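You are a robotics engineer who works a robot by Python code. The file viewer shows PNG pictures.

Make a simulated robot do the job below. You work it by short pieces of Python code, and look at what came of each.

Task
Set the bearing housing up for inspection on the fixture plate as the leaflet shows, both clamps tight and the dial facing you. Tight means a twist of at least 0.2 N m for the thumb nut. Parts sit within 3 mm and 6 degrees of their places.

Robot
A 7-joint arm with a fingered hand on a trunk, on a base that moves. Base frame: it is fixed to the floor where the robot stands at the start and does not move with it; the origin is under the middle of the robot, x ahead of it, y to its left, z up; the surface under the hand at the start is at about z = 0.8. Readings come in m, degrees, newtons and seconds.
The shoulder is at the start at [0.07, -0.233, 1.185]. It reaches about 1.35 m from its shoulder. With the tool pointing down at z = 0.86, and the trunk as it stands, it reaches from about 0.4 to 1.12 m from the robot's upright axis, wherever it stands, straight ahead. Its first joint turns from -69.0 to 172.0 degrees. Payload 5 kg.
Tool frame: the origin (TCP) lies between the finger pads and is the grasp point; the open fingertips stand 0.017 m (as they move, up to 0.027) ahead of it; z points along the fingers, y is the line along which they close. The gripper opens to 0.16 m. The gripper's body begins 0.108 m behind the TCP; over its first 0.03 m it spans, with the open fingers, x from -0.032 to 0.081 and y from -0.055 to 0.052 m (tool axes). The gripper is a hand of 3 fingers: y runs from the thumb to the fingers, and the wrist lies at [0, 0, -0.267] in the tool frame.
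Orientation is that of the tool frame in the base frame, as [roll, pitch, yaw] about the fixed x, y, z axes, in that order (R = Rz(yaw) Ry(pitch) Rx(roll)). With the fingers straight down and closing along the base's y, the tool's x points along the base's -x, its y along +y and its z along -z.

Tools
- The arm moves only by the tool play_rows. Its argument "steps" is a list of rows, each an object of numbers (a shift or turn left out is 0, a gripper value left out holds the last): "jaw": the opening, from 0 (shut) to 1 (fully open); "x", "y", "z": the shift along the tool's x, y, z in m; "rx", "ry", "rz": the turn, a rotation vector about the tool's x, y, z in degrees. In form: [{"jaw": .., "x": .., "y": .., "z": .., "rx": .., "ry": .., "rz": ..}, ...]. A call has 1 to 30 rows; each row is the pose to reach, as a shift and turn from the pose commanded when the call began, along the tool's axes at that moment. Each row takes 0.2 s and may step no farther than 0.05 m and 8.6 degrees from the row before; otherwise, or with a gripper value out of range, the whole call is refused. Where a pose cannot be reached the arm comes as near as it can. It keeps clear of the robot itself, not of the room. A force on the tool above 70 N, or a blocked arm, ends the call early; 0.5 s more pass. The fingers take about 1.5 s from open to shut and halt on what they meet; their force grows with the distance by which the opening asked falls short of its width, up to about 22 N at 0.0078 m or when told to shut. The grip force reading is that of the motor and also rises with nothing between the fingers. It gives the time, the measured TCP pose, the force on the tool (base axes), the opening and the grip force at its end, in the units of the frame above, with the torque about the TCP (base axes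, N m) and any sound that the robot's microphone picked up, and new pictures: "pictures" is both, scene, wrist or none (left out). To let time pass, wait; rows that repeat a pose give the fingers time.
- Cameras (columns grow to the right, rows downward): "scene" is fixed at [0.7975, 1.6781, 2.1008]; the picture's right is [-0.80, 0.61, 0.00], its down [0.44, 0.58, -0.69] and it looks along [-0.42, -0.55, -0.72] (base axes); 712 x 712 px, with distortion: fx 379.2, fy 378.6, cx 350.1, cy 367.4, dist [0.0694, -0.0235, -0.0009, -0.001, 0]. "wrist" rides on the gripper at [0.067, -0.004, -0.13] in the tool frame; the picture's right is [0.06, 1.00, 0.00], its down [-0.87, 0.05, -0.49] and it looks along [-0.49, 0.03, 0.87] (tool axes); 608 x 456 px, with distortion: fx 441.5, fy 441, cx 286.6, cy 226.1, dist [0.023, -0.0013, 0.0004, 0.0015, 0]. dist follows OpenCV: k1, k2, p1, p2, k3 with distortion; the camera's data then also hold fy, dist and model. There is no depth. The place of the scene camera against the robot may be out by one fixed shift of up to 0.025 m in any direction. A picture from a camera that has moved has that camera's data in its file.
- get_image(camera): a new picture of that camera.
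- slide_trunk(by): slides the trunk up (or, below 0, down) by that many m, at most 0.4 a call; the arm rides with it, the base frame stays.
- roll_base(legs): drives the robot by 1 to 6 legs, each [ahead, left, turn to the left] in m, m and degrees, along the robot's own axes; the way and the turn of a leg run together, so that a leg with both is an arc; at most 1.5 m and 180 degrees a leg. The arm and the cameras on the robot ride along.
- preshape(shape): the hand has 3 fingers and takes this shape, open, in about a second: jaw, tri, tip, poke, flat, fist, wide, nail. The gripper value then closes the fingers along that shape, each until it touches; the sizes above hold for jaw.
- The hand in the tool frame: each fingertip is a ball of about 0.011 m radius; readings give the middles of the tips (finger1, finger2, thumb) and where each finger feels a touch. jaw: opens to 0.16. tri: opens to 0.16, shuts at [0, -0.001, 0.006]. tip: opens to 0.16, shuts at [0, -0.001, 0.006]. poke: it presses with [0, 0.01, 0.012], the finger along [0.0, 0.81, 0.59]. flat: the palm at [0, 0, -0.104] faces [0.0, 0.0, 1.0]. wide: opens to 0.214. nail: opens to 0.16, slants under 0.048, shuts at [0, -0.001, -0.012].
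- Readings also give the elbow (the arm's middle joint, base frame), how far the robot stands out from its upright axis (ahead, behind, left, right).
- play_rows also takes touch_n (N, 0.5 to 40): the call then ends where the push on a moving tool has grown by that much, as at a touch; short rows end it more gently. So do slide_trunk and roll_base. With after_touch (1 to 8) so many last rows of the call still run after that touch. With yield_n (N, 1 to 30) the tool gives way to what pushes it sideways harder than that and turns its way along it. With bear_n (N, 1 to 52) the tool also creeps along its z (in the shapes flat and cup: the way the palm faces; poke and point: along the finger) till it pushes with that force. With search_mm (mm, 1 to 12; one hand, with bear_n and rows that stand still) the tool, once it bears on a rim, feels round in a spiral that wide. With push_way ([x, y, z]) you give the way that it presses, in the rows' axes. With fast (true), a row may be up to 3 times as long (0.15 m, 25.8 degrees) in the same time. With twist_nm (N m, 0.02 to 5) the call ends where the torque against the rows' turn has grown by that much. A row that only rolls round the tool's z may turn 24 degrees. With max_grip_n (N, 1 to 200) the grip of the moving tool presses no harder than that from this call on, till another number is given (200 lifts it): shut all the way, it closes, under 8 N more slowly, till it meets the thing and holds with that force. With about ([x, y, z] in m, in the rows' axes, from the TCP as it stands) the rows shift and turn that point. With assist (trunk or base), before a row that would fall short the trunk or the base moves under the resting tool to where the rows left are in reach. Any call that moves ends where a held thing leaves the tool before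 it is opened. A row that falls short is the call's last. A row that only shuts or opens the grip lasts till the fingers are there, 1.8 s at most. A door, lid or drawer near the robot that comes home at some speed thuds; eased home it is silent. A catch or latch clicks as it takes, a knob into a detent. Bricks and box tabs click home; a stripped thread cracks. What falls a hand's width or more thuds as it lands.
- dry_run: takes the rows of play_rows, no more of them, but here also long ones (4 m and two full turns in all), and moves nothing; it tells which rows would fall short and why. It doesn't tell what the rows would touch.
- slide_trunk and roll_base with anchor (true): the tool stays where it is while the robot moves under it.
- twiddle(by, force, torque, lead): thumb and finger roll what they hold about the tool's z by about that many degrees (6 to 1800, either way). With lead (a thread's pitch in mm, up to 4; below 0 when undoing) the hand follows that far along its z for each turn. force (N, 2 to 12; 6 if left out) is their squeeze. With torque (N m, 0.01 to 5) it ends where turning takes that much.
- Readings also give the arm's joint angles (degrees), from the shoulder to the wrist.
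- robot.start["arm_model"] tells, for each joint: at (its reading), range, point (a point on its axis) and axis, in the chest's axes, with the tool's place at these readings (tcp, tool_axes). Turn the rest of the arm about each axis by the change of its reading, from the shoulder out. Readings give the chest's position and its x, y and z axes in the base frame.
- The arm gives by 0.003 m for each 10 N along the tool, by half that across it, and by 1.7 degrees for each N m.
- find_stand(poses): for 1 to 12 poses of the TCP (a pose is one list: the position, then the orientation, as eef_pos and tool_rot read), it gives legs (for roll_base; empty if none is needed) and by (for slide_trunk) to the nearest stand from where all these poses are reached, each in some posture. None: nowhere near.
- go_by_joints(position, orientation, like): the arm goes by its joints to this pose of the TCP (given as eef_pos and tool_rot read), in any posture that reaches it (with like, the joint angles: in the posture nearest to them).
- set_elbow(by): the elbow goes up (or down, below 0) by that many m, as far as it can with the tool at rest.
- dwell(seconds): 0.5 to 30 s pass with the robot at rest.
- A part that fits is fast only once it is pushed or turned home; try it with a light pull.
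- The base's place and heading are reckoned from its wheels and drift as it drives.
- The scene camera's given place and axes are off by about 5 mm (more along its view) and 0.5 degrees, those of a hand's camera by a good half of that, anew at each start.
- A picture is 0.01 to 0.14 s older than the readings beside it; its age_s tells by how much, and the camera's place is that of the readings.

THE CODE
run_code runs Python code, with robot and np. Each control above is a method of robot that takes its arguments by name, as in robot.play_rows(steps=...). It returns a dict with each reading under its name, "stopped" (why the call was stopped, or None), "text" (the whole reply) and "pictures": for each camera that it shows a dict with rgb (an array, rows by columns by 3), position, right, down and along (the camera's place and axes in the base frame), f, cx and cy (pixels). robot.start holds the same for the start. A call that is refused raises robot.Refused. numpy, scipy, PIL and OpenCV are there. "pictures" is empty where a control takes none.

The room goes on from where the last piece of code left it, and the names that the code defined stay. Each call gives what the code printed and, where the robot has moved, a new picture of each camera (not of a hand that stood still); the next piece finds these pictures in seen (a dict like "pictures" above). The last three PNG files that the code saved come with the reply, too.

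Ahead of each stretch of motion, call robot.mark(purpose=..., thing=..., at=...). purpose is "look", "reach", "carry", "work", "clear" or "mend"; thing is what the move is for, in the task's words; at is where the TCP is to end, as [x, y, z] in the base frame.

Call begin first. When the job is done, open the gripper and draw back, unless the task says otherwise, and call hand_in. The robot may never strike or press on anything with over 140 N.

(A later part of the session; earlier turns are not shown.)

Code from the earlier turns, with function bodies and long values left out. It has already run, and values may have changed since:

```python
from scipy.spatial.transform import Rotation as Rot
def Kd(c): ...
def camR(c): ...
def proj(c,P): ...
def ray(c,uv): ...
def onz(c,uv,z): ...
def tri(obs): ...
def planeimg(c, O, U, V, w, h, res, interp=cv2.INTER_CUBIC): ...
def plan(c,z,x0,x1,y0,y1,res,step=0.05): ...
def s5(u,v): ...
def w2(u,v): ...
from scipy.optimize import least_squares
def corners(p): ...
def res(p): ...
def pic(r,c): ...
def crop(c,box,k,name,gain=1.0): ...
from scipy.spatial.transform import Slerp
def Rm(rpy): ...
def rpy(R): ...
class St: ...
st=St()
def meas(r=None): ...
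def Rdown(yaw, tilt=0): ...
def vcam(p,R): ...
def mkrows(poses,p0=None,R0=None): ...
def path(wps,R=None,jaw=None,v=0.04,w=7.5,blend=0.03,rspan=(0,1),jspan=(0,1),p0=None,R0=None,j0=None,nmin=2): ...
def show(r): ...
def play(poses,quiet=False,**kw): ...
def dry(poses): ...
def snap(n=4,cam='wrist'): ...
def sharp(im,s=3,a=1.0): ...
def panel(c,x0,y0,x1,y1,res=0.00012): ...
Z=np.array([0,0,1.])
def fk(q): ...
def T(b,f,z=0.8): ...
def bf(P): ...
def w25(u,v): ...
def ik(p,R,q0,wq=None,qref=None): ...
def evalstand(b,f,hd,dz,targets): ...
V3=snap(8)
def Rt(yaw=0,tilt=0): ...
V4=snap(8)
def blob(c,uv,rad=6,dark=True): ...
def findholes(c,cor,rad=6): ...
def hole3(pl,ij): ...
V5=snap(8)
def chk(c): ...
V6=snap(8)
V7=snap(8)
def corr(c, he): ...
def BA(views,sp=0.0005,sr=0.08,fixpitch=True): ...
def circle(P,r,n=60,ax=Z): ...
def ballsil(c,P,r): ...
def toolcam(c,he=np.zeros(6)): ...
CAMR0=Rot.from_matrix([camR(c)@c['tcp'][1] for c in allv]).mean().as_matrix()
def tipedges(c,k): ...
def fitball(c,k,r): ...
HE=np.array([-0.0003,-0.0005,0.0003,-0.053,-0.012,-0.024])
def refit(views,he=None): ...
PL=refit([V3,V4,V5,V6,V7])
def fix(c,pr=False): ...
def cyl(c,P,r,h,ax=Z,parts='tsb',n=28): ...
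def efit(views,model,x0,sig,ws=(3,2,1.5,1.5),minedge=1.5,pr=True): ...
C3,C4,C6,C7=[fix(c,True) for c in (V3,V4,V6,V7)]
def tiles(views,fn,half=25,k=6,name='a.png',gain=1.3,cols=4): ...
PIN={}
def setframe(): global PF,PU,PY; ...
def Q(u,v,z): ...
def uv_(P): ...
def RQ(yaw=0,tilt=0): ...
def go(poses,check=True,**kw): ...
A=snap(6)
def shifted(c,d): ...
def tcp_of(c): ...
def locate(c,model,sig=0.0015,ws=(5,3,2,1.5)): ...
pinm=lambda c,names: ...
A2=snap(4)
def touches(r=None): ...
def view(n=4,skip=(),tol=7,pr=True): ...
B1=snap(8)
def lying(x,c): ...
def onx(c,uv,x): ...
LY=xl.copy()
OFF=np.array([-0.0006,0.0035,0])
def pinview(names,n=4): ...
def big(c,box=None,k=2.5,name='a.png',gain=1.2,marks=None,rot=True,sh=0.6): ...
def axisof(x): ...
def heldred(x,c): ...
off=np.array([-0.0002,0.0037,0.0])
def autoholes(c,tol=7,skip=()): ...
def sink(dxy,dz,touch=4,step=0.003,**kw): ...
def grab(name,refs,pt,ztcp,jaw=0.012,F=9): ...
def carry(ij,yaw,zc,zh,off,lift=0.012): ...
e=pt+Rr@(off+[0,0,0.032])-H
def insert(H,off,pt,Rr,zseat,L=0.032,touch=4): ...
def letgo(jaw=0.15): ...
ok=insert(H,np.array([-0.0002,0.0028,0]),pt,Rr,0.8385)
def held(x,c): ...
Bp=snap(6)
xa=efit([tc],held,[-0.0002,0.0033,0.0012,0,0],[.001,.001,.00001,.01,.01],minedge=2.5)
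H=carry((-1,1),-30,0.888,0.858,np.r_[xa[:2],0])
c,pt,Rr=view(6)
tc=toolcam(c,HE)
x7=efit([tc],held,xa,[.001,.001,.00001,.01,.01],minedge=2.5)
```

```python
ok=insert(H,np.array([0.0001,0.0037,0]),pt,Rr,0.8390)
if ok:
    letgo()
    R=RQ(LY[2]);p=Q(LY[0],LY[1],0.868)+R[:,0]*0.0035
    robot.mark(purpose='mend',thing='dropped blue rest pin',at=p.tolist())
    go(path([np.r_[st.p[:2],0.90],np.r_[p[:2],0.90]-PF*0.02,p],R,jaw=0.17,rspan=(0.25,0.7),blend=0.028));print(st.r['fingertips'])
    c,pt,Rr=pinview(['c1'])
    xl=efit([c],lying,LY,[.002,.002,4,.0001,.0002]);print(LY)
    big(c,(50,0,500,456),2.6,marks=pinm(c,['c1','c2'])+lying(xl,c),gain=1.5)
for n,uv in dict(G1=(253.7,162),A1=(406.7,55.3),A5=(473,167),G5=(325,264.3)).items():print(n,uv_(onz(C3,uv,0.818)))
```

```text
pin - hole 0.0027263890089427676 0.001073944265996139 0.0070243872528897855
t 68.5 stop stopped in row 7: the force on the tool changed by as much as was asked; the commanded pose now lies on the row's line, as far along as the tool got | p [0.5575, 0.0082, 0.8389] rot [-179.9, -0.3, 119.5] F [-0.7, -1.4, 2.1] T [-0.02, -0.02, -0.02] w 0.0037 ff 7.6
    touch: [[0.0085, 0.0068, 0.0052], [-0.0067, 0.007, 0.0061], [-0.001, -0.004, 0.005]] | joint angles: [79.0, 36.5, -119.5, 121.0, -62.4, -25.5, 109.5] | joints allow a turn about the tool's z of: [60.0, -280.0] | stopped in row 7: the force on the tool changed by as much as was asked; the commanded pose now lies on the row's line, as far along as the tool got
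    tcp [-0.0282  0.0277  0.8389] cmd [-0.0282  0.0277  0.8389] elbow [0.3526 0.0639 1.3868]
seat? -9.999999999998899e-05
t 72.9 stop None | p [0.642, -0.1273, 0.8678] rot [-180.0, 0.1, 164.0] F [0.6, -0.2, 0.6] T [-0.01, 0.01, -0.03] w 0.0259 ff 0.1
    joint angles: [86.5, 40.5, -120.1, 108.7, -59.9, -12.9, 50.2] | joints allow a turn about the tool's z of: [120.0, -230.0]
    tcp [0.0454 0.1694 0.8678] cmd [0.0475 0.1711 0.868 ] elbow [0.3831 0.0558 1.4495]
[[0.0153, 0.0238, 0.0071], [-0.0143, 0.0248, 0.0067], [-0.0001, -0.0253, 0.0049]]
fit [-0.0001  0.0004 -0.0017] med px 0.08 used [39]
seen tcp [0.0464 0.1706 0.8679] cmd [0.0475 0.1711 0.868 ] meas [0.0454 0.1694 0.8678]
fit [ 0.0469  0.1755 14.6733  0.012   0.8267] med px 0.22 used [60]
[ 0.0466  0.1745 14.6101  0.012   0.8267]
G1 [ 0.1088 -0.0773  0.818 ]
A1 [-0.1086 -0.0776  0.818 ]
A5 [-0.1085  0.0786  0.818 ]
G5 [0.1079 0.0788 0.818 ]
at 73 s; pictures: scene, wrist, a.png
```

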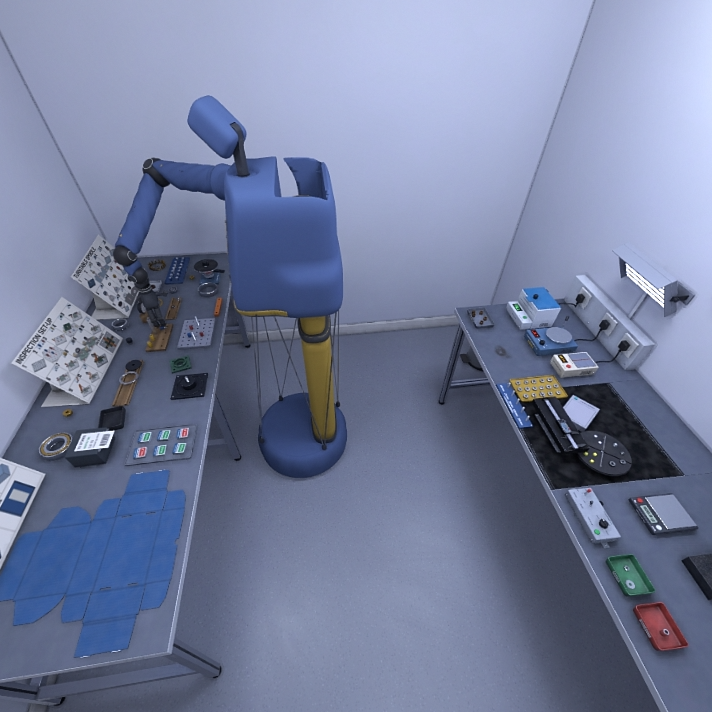

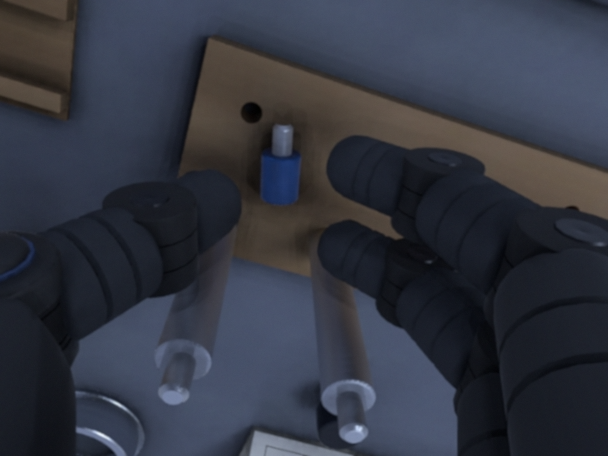

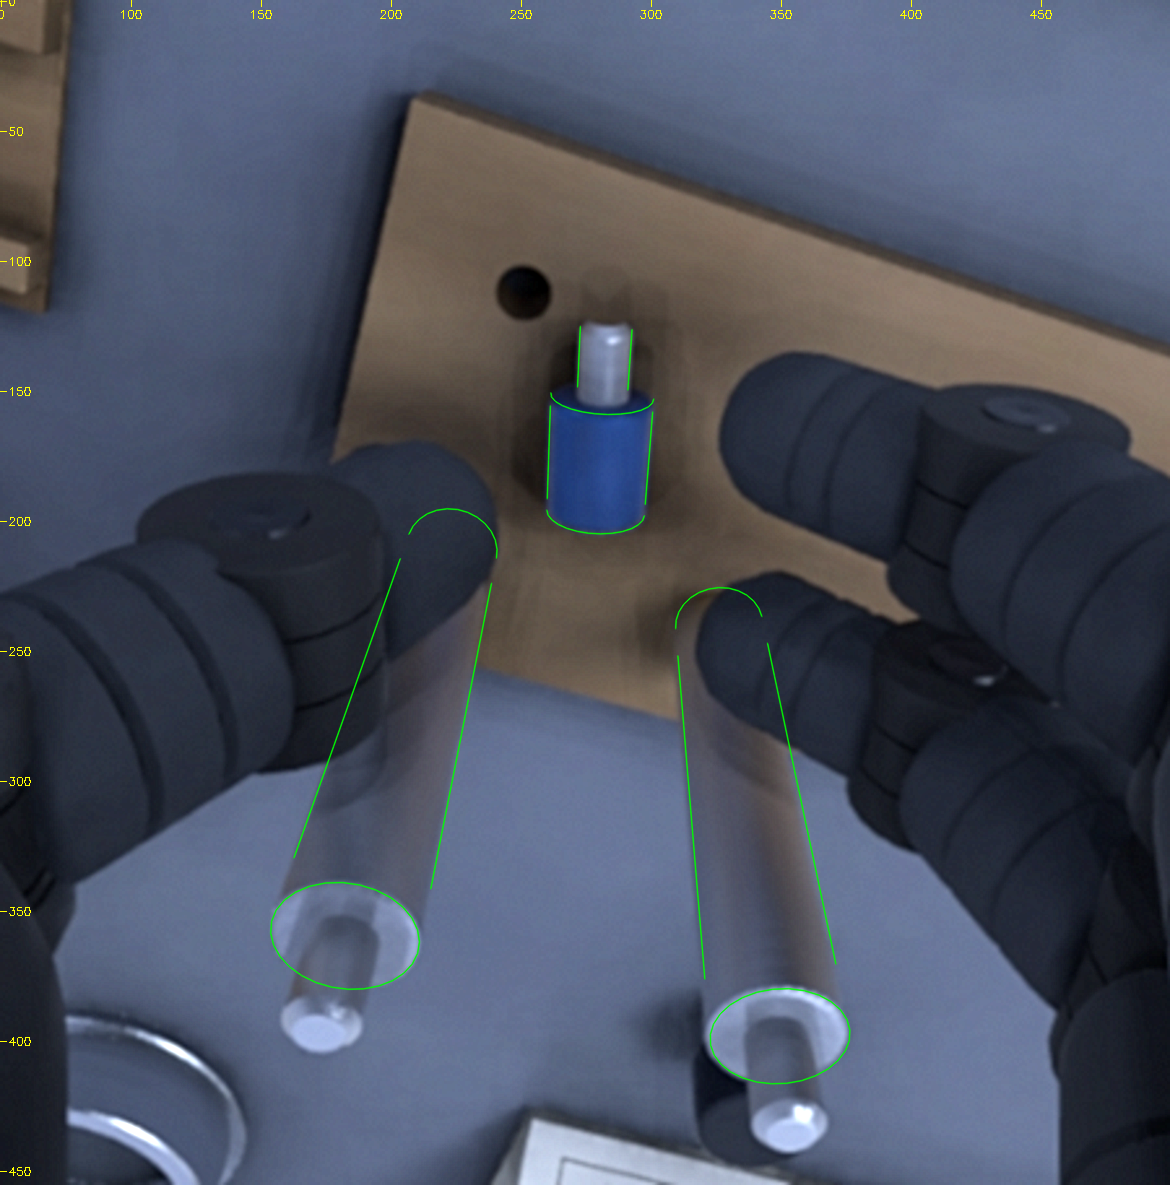

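```python
tgt=Q(xl[0],xl[1],0.842)+R[:,0]*0.0035-R[:,1]*0.001
go(path([tgt-0.8*(pt-st.p)],R,v=0.012),quiet=True)
sink(np.zeros(2),-0.011,touch=2,step=0.002)
c=fix(snap(4));big(c,(200,120,400,300),4,'b.png',gain=1.8)
p=st.p+Z*0.0004
go([(p,R,0.09),(p,R,0.012)],max_grip_n=7);print(st.r['fingertips'])
c=fix(snap(4));big(c,(200,120,400,300),4,'a.png',gain=1.8)
```

```text
t 76.1 stop stopped in row 6: the force on the tool changed by as much as was asked; the commanded pose now lies on the row's line, as far along as the tool got | p [0.6415, -0.133, 0.8329] rot [-180.0, 0.1, 163.9] F [0.4, 0.2, 1.4] T [0.03, -0.02, -0.04] w 0.0269 ff 0.1
    touch: [[0.0175, 0.0223, 0.0201], -, -] | joint angles: [83.8, 39.7, -121.0, 105.6, -57.2, -14.0, 47.9] | joints allow a turn about the tool's z of: [130.0, -220.0] | stopped in row 6: the force on the tool changed by as much as was asked; the commanded pose now lies on the row's line, as far along as the tool got
    tcp [0.0506 0.1719 0.8329] cmd [0.0506 0.1719 0.8329] elbow [0.3778 0.0526 1.4254]
t 77.0 stop None | p [0.6424, -0.132, 0.833] rot [-179.8, 0.2, 164.0] F [0.1, -0.7, 2.9] T [-0.06, 0.01, 0.02] w 0.0072 ff 3.4
    touch: [[0.0162, 0.0055, 0.0093], [-0.0134, 0.0055, 0.0084], [0.0002, -0.0145, 0.0126]] | joint angles: [83.8, 39.6, -121.0, 105.6, -57.3, -14.1, 48.0] | joints allow a turn about the tool's z of: [130.0, -220.0]
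    tcp [0.0493 0.1721 0.833 ] cmd [0.0506 0.1719 0.8333] elbow [0.3811 0.0529 1.427 ]
[[0.0148, 0.0143, 0.0075], [-0.0146, 0.0148, 0.0075], [0.0004, -0.0165, 0.0044]]
at 77 s; pictures: scene, wrist, b.png, a.png
```

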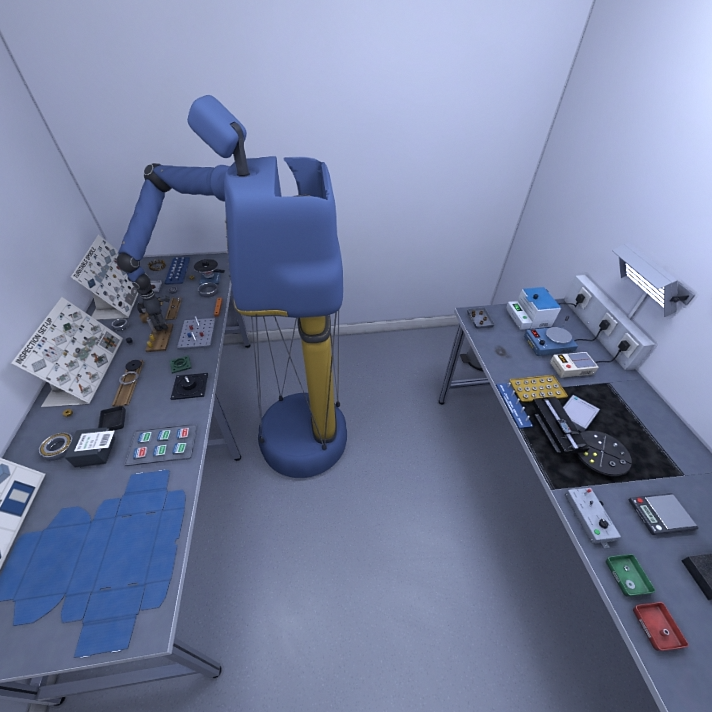

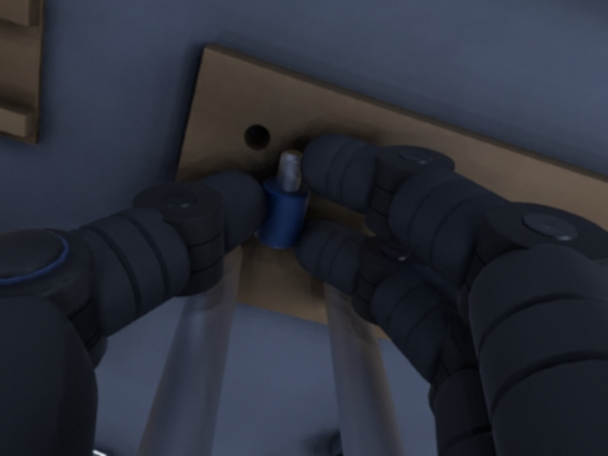

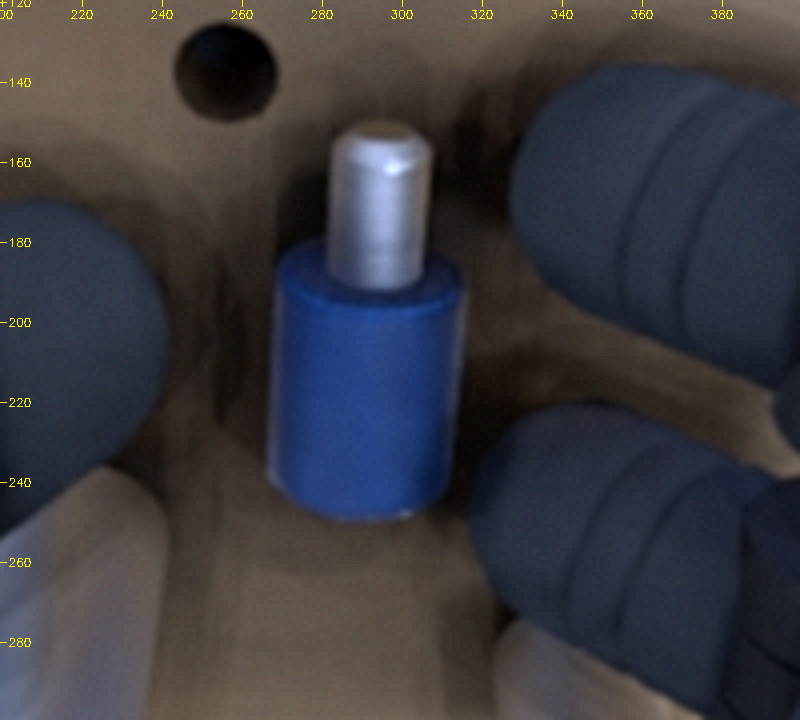

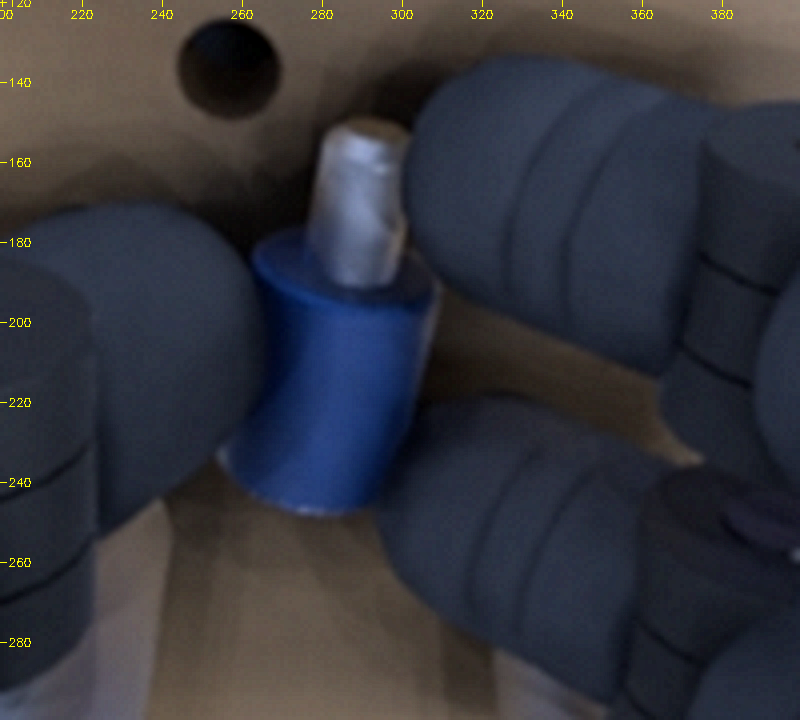

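```python
p=st.p.copy()
go([(p,R),(p+Z*0.002,R),(p+Z*0.005,R),(p+Z*0.009,R),(p+Z*0.009,R)]);print(st.r['fingertips'])
c=fix(snap(4));big(c,(200,120,400,300),4,'a.png',gain=1.8)
```

```text
t 78.7 stop stopped in row 5: the held thing left the tool; the commanded pose is now the measured one | p [0.6436, -0.1316, 0.8418] rot [-179.9, 0.2, 164.0] F [0.8, 0.0, 1.1] T [0.0, 0.0, 0.0] w 0.0001 ff 5.4
    touch: [[0.0148, 0.0068, 0.0187], [-0.0137, 0.0029, 0.0139], [-0.0007, -0.005, 0.013]] | joint angles: [84.3, 39.9, -120.6, 106.3, -57.9, -13.8, 48.3] | joints allow a turn about the tool's z of: [130.0, -220.0] | stopped in row 5: the held thing left the tool; the commanded pose is now the measured one
    tcp [0.0483 0.173  0.8418] cmd [0.0483 0.173  0.8418] elbow [0.3785 0.053  1.4315]
[[0.015, 0.0085, 0.0065], [-0.0146, 0.0095, 0.0058], [0.0011, -0.0115, 0.0046]]
at 79 s; pictures: scene, wrist, a.png
```

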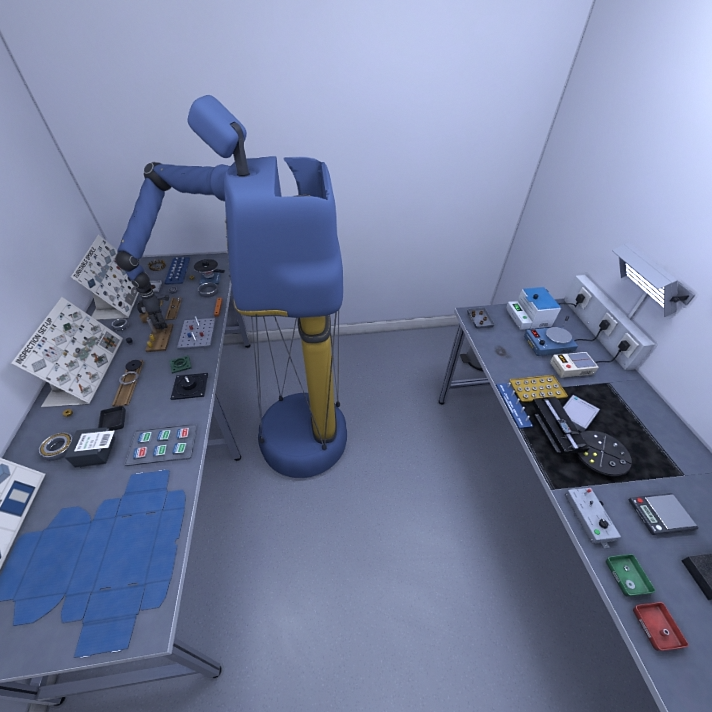

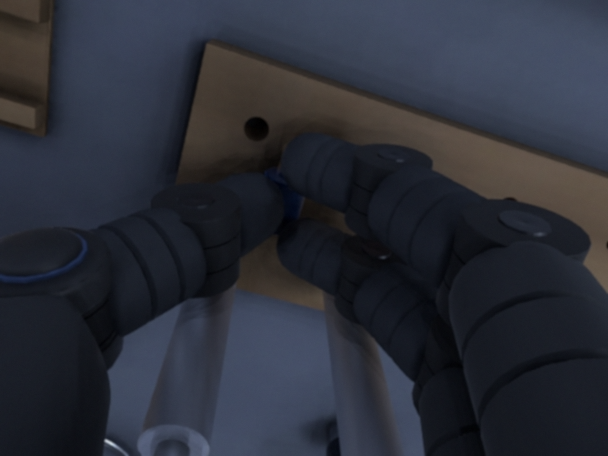

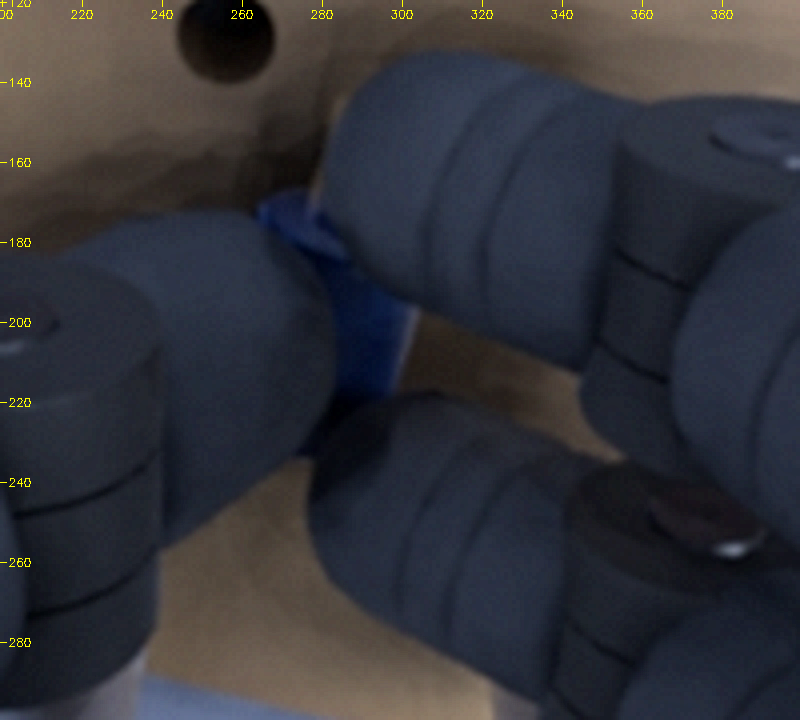

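```python
VV=[V3,V4,V5,V6,V7,A,B1,A2]
ED=[[tipedges(c,k) for k in range(3)] for c in VV]
def ftip(x):
    he=np.r_[x[:3],HE[3:]];r=[]
    for i,(c,E) in enumerate(zip(VV,ED)):
        tc=toolcam(c,he)
        for k in range(3):
            e=x[5+(i*3+k)*3:8+(i*3+k)*3]
            if len(E[k])>8:
                V=ray(tc,E[k]);r.append((np.linalg.norm(np.cross(V,c['tips'][k]+e-tc['position']),axis=1)-x[3+(k==2)])/0.0002)
            r.append(e/0.0005)
    return np.concatenate(r)
s=least_squares(ftip,np.r_[0,0,0,0.01,0.0115,np.zeros(9*len(VV))],loss='soft_l1',x_scale=0.001)
cov=np.linalg.inv(s.jac.T@s.jac);print('he',s.x[:3],'in tool',CAMR0.T@s.x[:3],'radii',s.x[3:5],'sd',np.sqrt(np.diag(cov))[:5],np.median(abs(s.fun)))
HEnew=np.r_[s.x[:3],HE[3:]]
print('old in tool',CAMR0.T@HE[:3])
PLn=refit([V3,V4,V5,V6,V7],HEnew);print(PLn,PL)
```

```text
he [ 0.0006 -0.0022  0.006 ] in tool [-0.001   0.0007  0.0063] radii [0.0101 0.0117] sd [0.0002 0.0001 0.0004 0.0001 0.0001] 0.44156825203461175
old in tool [ 0.0003 -0.0003  0.0005]
[  0.5205  -0.0015   0.8123 -30.5871   0.03  ] [  0.5193  -0.002    0.8181 -30.5876   0.03  ]
at 79 s; pictures: none, as the robot has not moved
```

```python
dP=PLn[:3]-PL[:3];HE=HEnew;PL=PLn;setframe();ZP=PL[2]
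for n in PIN:PIN[n][:3]+=dP
C3,C4,C6,C7=[fix(c,True) for c in (V3,V4,V6,V7)]
LY=xl.copy();LY[4]=ZP+0.008
p=st.p+Z*0.022
robot.mark(purpose='mend',thing='dropped blue rest pin',at=p.tolist())
go([(st.p+Z*0.004,R,0.08),(st.p+Z*0.014,R,0.16),(p,R,0.25)],quiet=True)
r=robot.preshape(shape='nail');st.r=r;st.jaw=1.0;show(r);print(r['fingertips'])
c,pt,Rr=pinview(['c1','c2'])
P=uv_(onz(c,(281,185),ZP+0.008))
big(c,None,2,marks=pinm(c,['c1','c2'])+lying(LY,c),gain=1.5);N0=c
```

```text
pose fix [-0.4346  0.1148 -0.0976  0.0056  0.0276  0.0145] res px 0.04812520732221606
pose fix [-0.1801  0.2517  0.3065  0.0295  0.0217 -0.0408] res px 0.04585438637442311
pose fix [-0.0133 -0.0717  0.1901 -0.0271 -0.0138  0.0193] res px 0.04596375162323068
pose fix [ 0.061  -0.0618 -0.0412  0.0032 -0.0032  0.0119] res px 0.03703259388225011
t 80.7 stop None | p [0.6429, -0.1324, 0.8625] rot [-179.8, 0.2, 163.9] F [-0.3, -0.6, -1.0] T [0.0, 0.0, 0.0] w 0.1593 ff 0.0
    joint angles: [85.8, 40.6, -119.8, 107.9, -59.6, -13.1, 49.3]
[[0.0149, 0.0891, 0.0069], [-0.0147, 0.0879, 0.0068], [0.0, -0.0901, 0.0059]]
fit [-0.0012  0.0003 -0.0015] med px 0.29 used [105]
seen tcp [0.0511 0.1715 0.8634] cmd [0.0493 0.1722 0.8638] meas [0.0504 0.172  0.8625]
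at 81 s; pictures: scene, wrist, a.png
```

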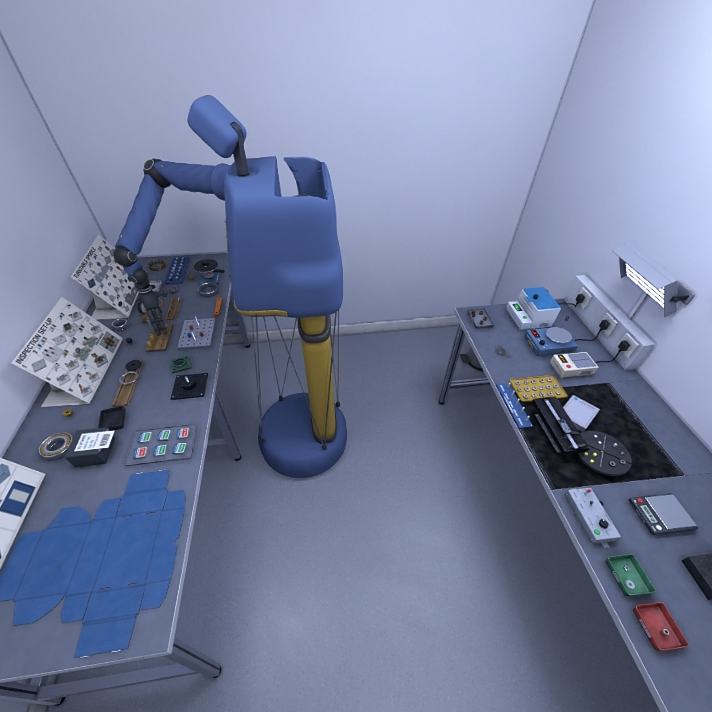

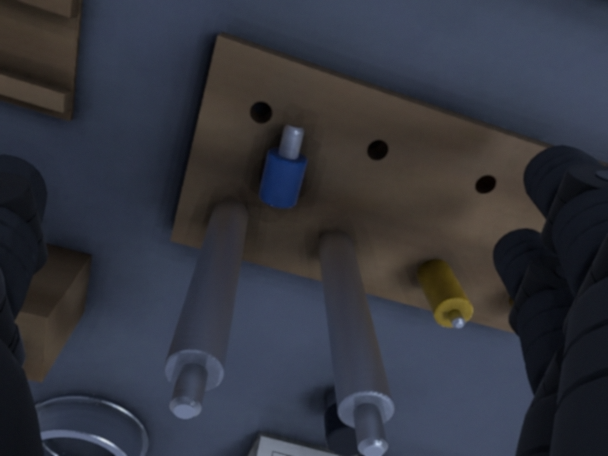

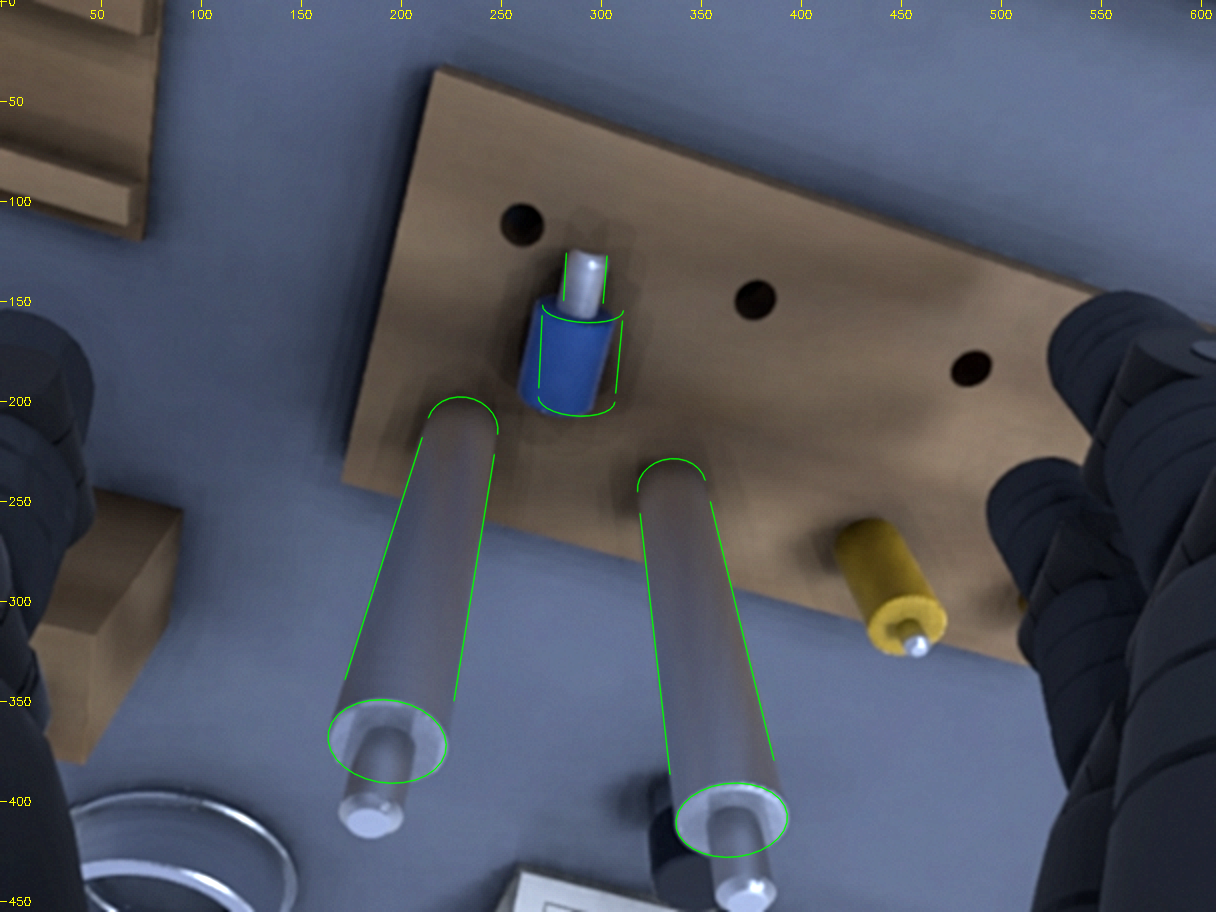

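```python
P=uv_(onz(c,(283.5,180.5),ZP+0.008))
LY=efit([c],lying,[P[0],P[1],5,0.0105,ZP+0.008],[.002,.002,6,.00001,.00002],ws=(4,3,2,1.5))
R=RQ(10);p=Q(LY[0],LY[1],0.855)+R[:,0]*0.003-(pt-st.p)*[1,1,0]
go([(st.p+(p-st.p)*k/4,Slerp([0,1],Rot.from_matrix([st.R,R]))(k/4).as_matrix(),j) for k,j in zip((1,2,3,4,4),(0.8,0.55,0.35,0.165,0.165))]);print(st.r['fingertips'])
N1=snap(8);big(toolcam(N1,HE),(0,100,608,400),2.4,gain=2)
```

```text
fit [0.0497 0.1763 5.4398 0.0105 0.8203] med px 0.17 used [60]
t 82.2 stop None | p [0.6454, -0.1321, 0.8546] rot [179.9, 0.0, 159.4] F [0.1, -0.3, 0.4] T [0.03, -0.01, 0.03] w 0.0783 ff 0.1
    joint angles: [84.6, 40.5, -119.2, 106.8, -59.5, -13.2, 52.9] | joints allow a turn about the tool's z of: [120.0, -230.0]
    tcp [0.0488 0.174  0.8546] cmd [0.0484 0.1741 0.855 ] elbow [0.3838 0.0506 1.4356]
[[0.015, 0.0432, 0.002], [-0.0153, 0.0387, -0.0023], [-0.0007, -0.0556, 0.0051]]
at 83 s; pictures: scene, wrist, a.png
```

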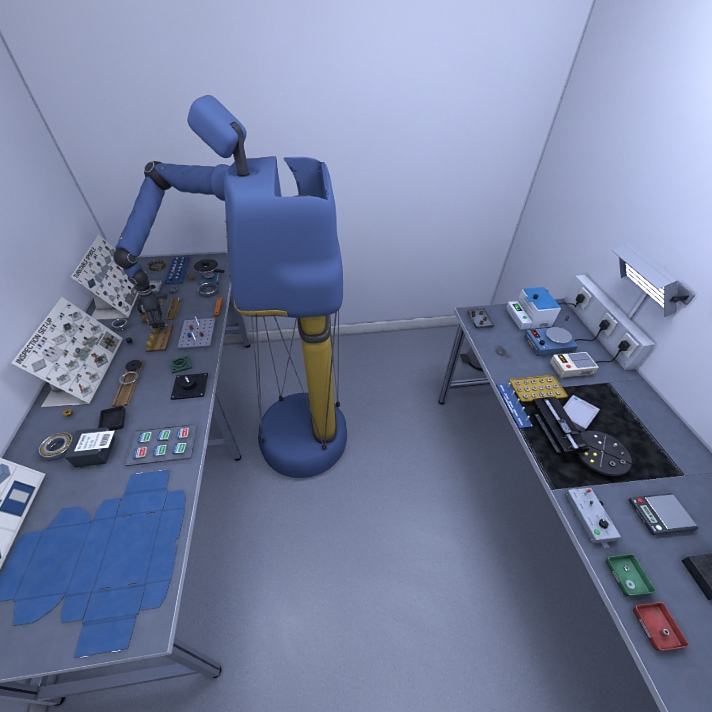

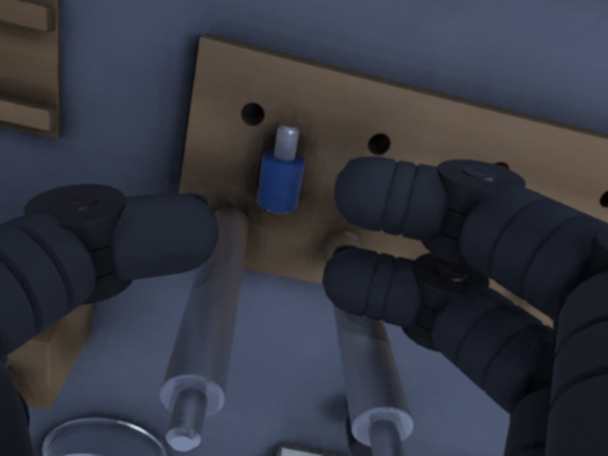

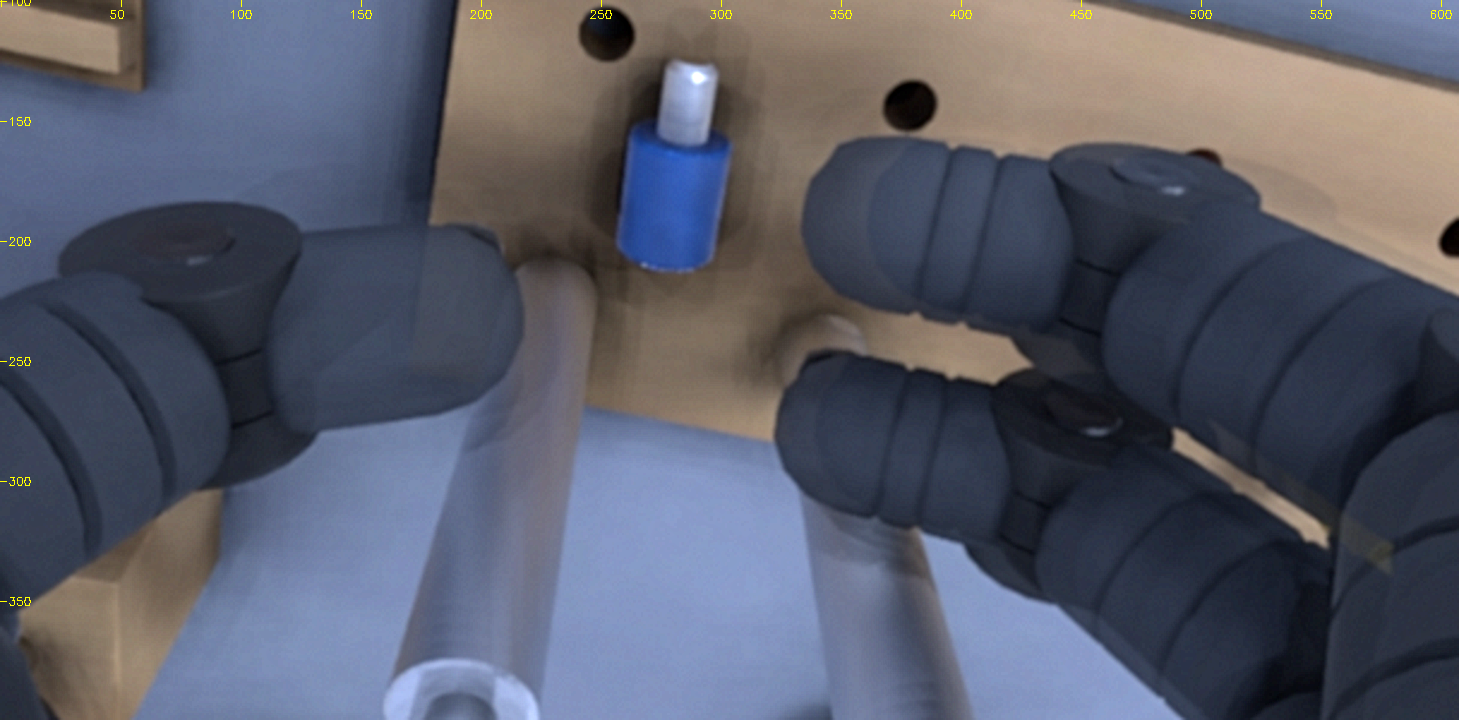

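```python
r=robot.dwell(seconds=0.5);st.r=r;show(r);print(r['fingertips'])
N1=snap(8);tc=toolcam(N1,HE);big(tc,(0,100,608,400),2.4,gain=2,marks=[ballsil(tc,t,r_) for t,r_ in zip(N1['tips'],(.01,.01,.0117))])
big(tc,(130,150,430,330),4.5,'b.png',gain=2.6)
```

```text
t 83.5 stop None | p [0.6454, -0.1321, 0.8545] rot [179.9, 0.0, 159.4] F [-0.4, -1.0, 0.2] T [-0.01, 0.01, -0.03] w 0.0278 ff 0.0
    mean force: [0.3, -0.05, 0.43] | joint angles: [84.6, 40.5, -119.2, 106.8, -59.4, -13.2, 52.9]
[[0.0148, 0.0243, -0.0122], [-0.015, 0.0243, -0.0108], [0.0003, -0.0253, -0.0125]]
at 84 s; pictures: scene, wrist, a.png, b.png
```

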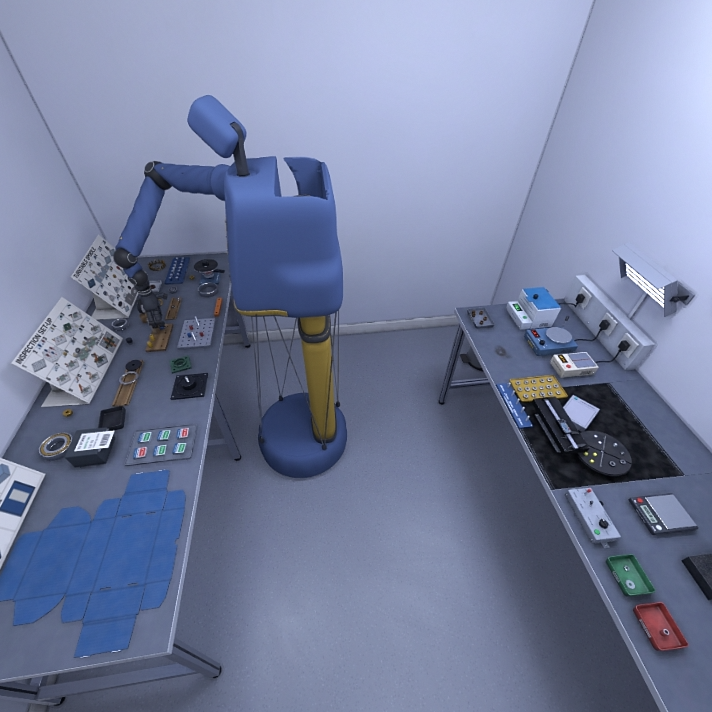

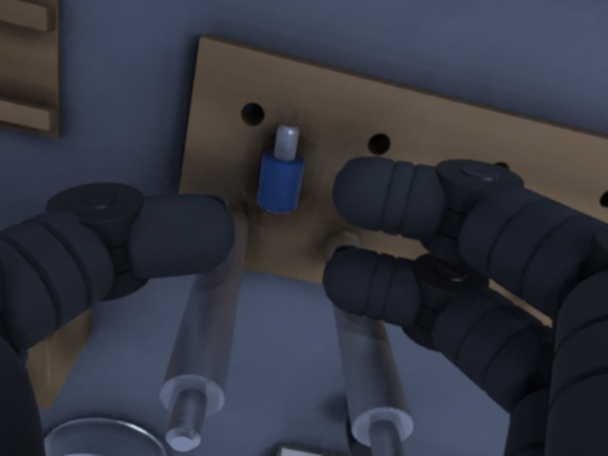

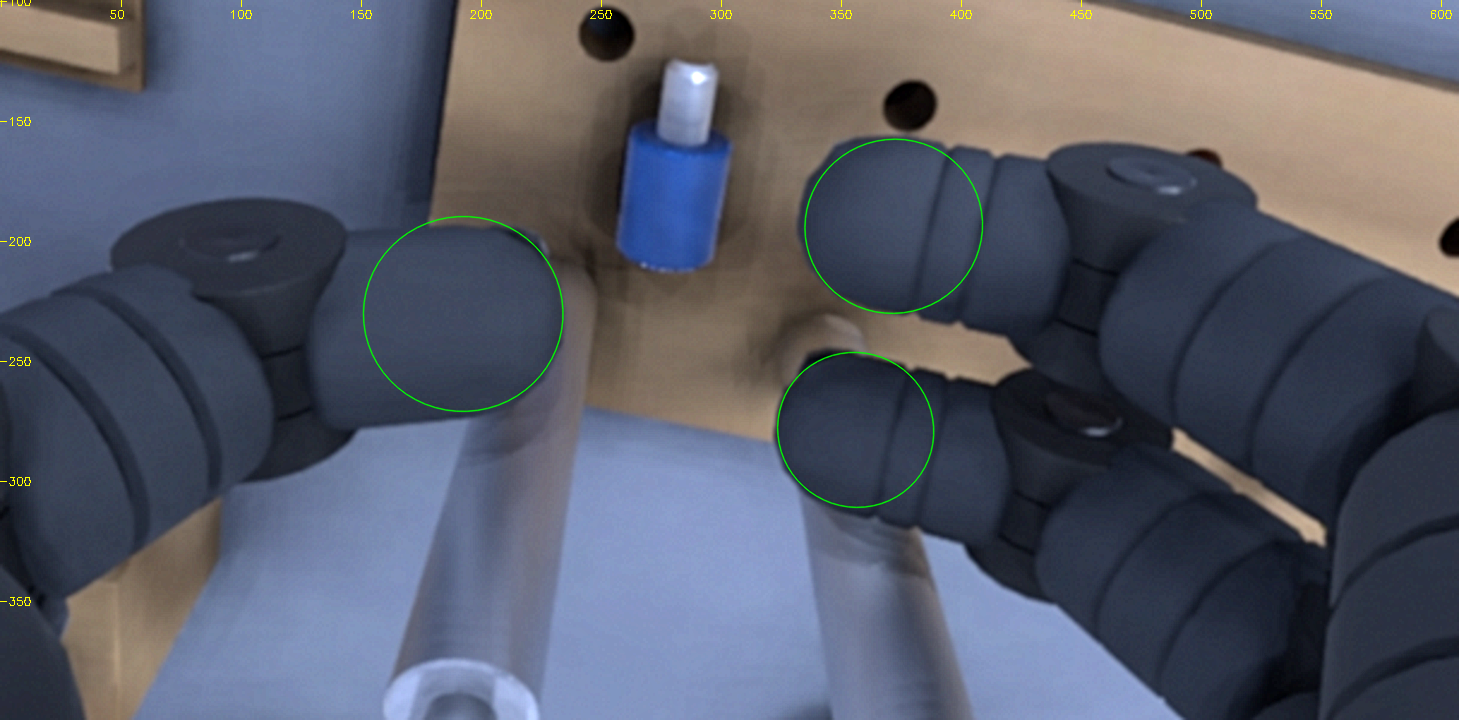

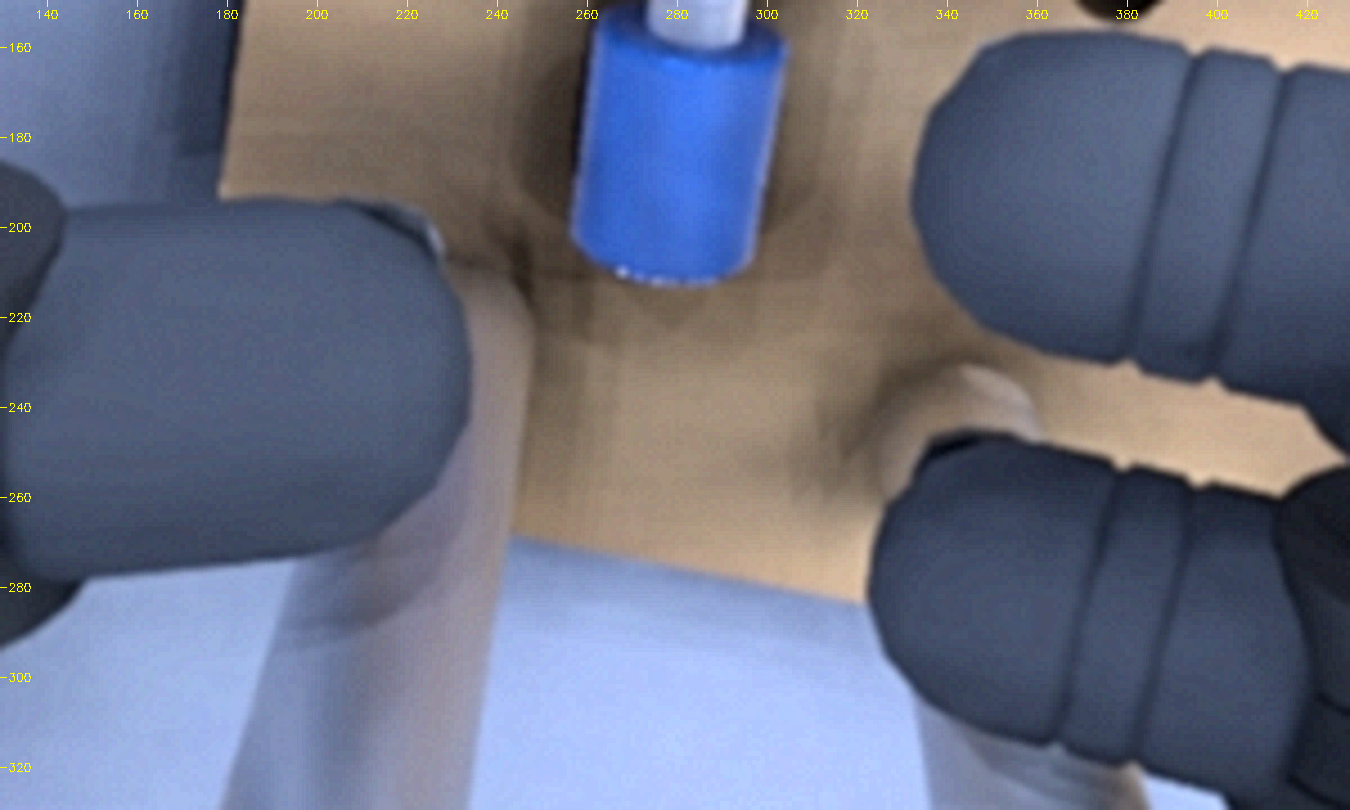

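```python
def chest(r=None):
    r=r or st.r;return np.array(r['chest position']),np.array(r['chest axes']).T
def ikw(p,R,q0):
    C,CA=chest();q,e=ik(CA.T@(p-C),CA.T@R,np.array(q0,float));return q,e,bf(C+CA@fk(q)[2][3])
def follow(poses,q0=None,every=4):
    q=np.array(st.r['joint angles'] if q0 is None else q0,float)
    for i,ps in enumerate(poses):
        q,e,el=ikw(ps[0],ps[1],q)
        if i%every==0 or i==len(poses)-1 or e>1:print(i,np.round(q),'err %.1f'%e,el)
    return q
def frame2(a,z):
    a=np.asarray(a,float);a=a/np.linalg.norm(a);z=np.asarray(z,float);z=z-a*(a@z);z/=np.linalg.norm(z);return np.c_[a,z,np.cross(a,z)]
psi=np.radians(22);a_t=np.array([-np.cos(psi),-np.sin(psi),0]);g_t=np.array([-0.0079,0,-0.004])
def hdir(h): return PF*np.cos(np.radians(h))-PU*np.sin(np.radians(h))
for h in (20,45):
  Rf=frame2(-Z,hdir(h))@frame2(a_t,[0,0,1]).T
  pf=Q(0.06,-0.06,ZP+0.02)-Rf@g_t
  for yw in (-70,200):
    print('heading',h,'pick yaw',yw)
    q=follow([(Q(0.21,0.045,0.9),RQ(y)) for y in np.linspace(10,yw,6)],every=10)
    ps=path([pf+Z*0.08],Rf,p0=Q(0.21,0.045,0.9),R0=RQ(yw),w=15);ps.append((pf,Rf))
    follow(ps,q,every=3)
```

```text
heading 20 pick yaw -70
0 [  89.   64. -123.  121.  -60.  -17.   42.] err 0.0 [ 0.5406 -0.1136  1.4689]
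5 [  85.   65. -118.  121.  -62.  -18.  122.] err 0.0 [ 0.5443 -0.1214  1.4559]
0 [  84.   68. -118.  123.  -57.  -19.  121.] err 0.0 [ 0.5608 -0.1522  1.454 ]
3 [  69.   84. -124.  130.   -1.  -19.  105.] err 0.0 [ 0.6122 -0.3136  1.4442]
6 [  36.   68. -127.  124.   69.   -2.   97.] err 0.0 [ 0.5639 -0.2661  1.2887]
9 [  15.   54. -111.  106.   84.    7.  106.] err 0.0 [ 0.4875 -0.309   1.1435]
heading 20 pick yaw 200
0 [  89.   64. -123.  121.  -60.  -17.   42.] err 0.0 [ 0.5406 -0.1136  1.4689]
5 [  98.   60. -136.  121.  -54.  -16. -146.] err 0.0 [ 0.5245 -0.0876  1.5095]
0 [  97.   63. -136.  125.  -50.  -23. -149.] err 0.0 [ 0.5387 -0.1093  1.5027]
2 [  94.   68. -147.  136.  -16.  -49. -172.] err 15.4 [ 0.5655 -0.1586  1.4806]
3 [  90.   63. -147.  139.  -11.  -61. -172.] err 52.6 [ 0.5413 -0.1152  1.4648]
4 [  86.   56. -147.  141.   -7.  -74. -172.] err 90.5 [ 0.5008 -0.059   1.4431]
5 [  72.   38. -147.  137.  -80. -115.  -86.] err 59.2 [0.3731 0.0318 1.3275]
6 [  72.   35. -147.  138.  -74. -115.  -93.] err 91.5 [0.3554 0.0425 1.3237]
7 [  72.   34. -147.  138.  -72. -115.  -96.] err 108.1 [0.3463 0.0478 1.322 ]
8 [  66.   30. -147.  128.  -71. -115.  -92.] err 110.6 [0.3094 0.0429 1.2625]
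heading 45 pick yaw -70
0 [  89.   64. -123.  121.  -60.  -17.   42.] err 0.0 [ 0.5406 -0.1136  1.4689]
5 [  85.   65. -118.  121.  -62.  -18.  122.] err 0.0 [ 0.5443 -0.1214  1.4559]
0 [  84.   68. -118.  122.  -57.  -17.  120.] err 0.0 [ 0.5599 -0.1503  1.4545]
3 [  72.   84. -121.  126.  -14.   -6.  106.] err 0.0 [ 0.6115 -0.3064  1.4494]
6 [  48.   76. -128.  120.   44.   15.  106.] err 0.0 [ 0.5926 -0.2801  1.3664]
9 [  31.   60. -123.  103.   69.   23.  116.] err 0.0 [ 0.5257 -0.2517  1.2205]
heading 45 pick yaw 200
0 [  89.   64. -123.  121.  -60.  -17.   42.] err 0.0 [ 0.5406 -0.1136  1.4689]
5 [  98.   60. -136.  121.  -54.  -16. -146.] err 0.0 [ 0.5245 -0.0876  1.5095]
0 [  97.   63. -136.  124.  -50.  -21. -151.] err 0.0 [ 0.5405 -0.1122  1.5034]
2 [  99.   70. -147.  133.  -23.  -36. -172.] err 18.1 [ 0.5728 -0.1738  1.4961]
3 [  96.   67. -147.  136.  -20.  -43. -172.] err 53.8 [ 0.5629 -0.153   1.4903]
4 [  94.   64. -147.  139.  -18.  -50. -172.] err 90.1 [ 0.5463 -0.1222  1.4848]
5 [  92.   59. -147.  141.  -16.  -59. -172.] err 126.2 [ 0.5184 -0.079   1.477 ]
6 [   2.   49.  -31.  144.  -84.  -71. -172.] err 159.8 [ 0.471  -0.3496  1.1163]
7 [  73.   34. -147.  139.  -84. -115.  -94.] err 124.0 [0.3454 0.0489 1.3233]
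8 [  73.   33. -147.  140.  -84. -115.  -96.] err 136.8 [0.3374 0.0534 1.3221]
9 [  66.   29. -147.  130.  -84. -115.  -92.] err 143.4 [0.304  0.047  1.2648]
at 84 s; pictures: none, as the robot has not moved
```

```python
c,pt,Rr=pinview(['c1','c2'])
LY=efit([c],lying,LY,[.002,.002,3,.00001,.00002])
R=RQ(11.5);tgt=Q(LY[0],LY[1],ZP+0.007)+R[:,0]*0.004
go(path([tgt-0.8*(pt-st.p)],R,v=0.012),quiet=True)
sink(np.zeros(2),-0.009,touch=2.5,step=0.002)
c=fix(snap(4));big(c,(180,130,400,330),4,'b.png',gain=2)
```

```text
fit [-0.001  -0.0007 -0.0003] med px 0.21 used [93]
seen tcp [0.0496 0.1737 0.8545] cmd [0.0484 0.1741 0.855 ] meas [0.0488 0.174  0.8545]
fit [0.0496 0.1763 5.3444 0.0105 0.8203] med px 0.30 used [60]
t 86.2 stop stopped in row 5: the force on the tool changed by as much as was asked; the commanded pose now lies on the row's line, as far along as the tool got | p [0.6439, -0.1326, 0.8128] rot [180.0, 0.2, 160.8] F [1.8, -0.8, -0.4] T [0.02, 0.0, -0.02] w 0.0277 ff 0.0
    joint angles: [82.1, 39.4, -120.8, 104.0, -56.1, -14.6, 49.7] | joints allow a turn about the tool's z of: [130.0, -230.0] | stopped in row 5: the force on the tool changed by as much as was asked; the commanded pose now lies on the row's line, as far along as the tool got
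    tcp [0.05   0.1729 0.8128] cmd [0.05   0.1729 0.8128] elbow [0.3774 0.0513 1.4123]
at 86 s; pictures: scene, wrist, b.png
```

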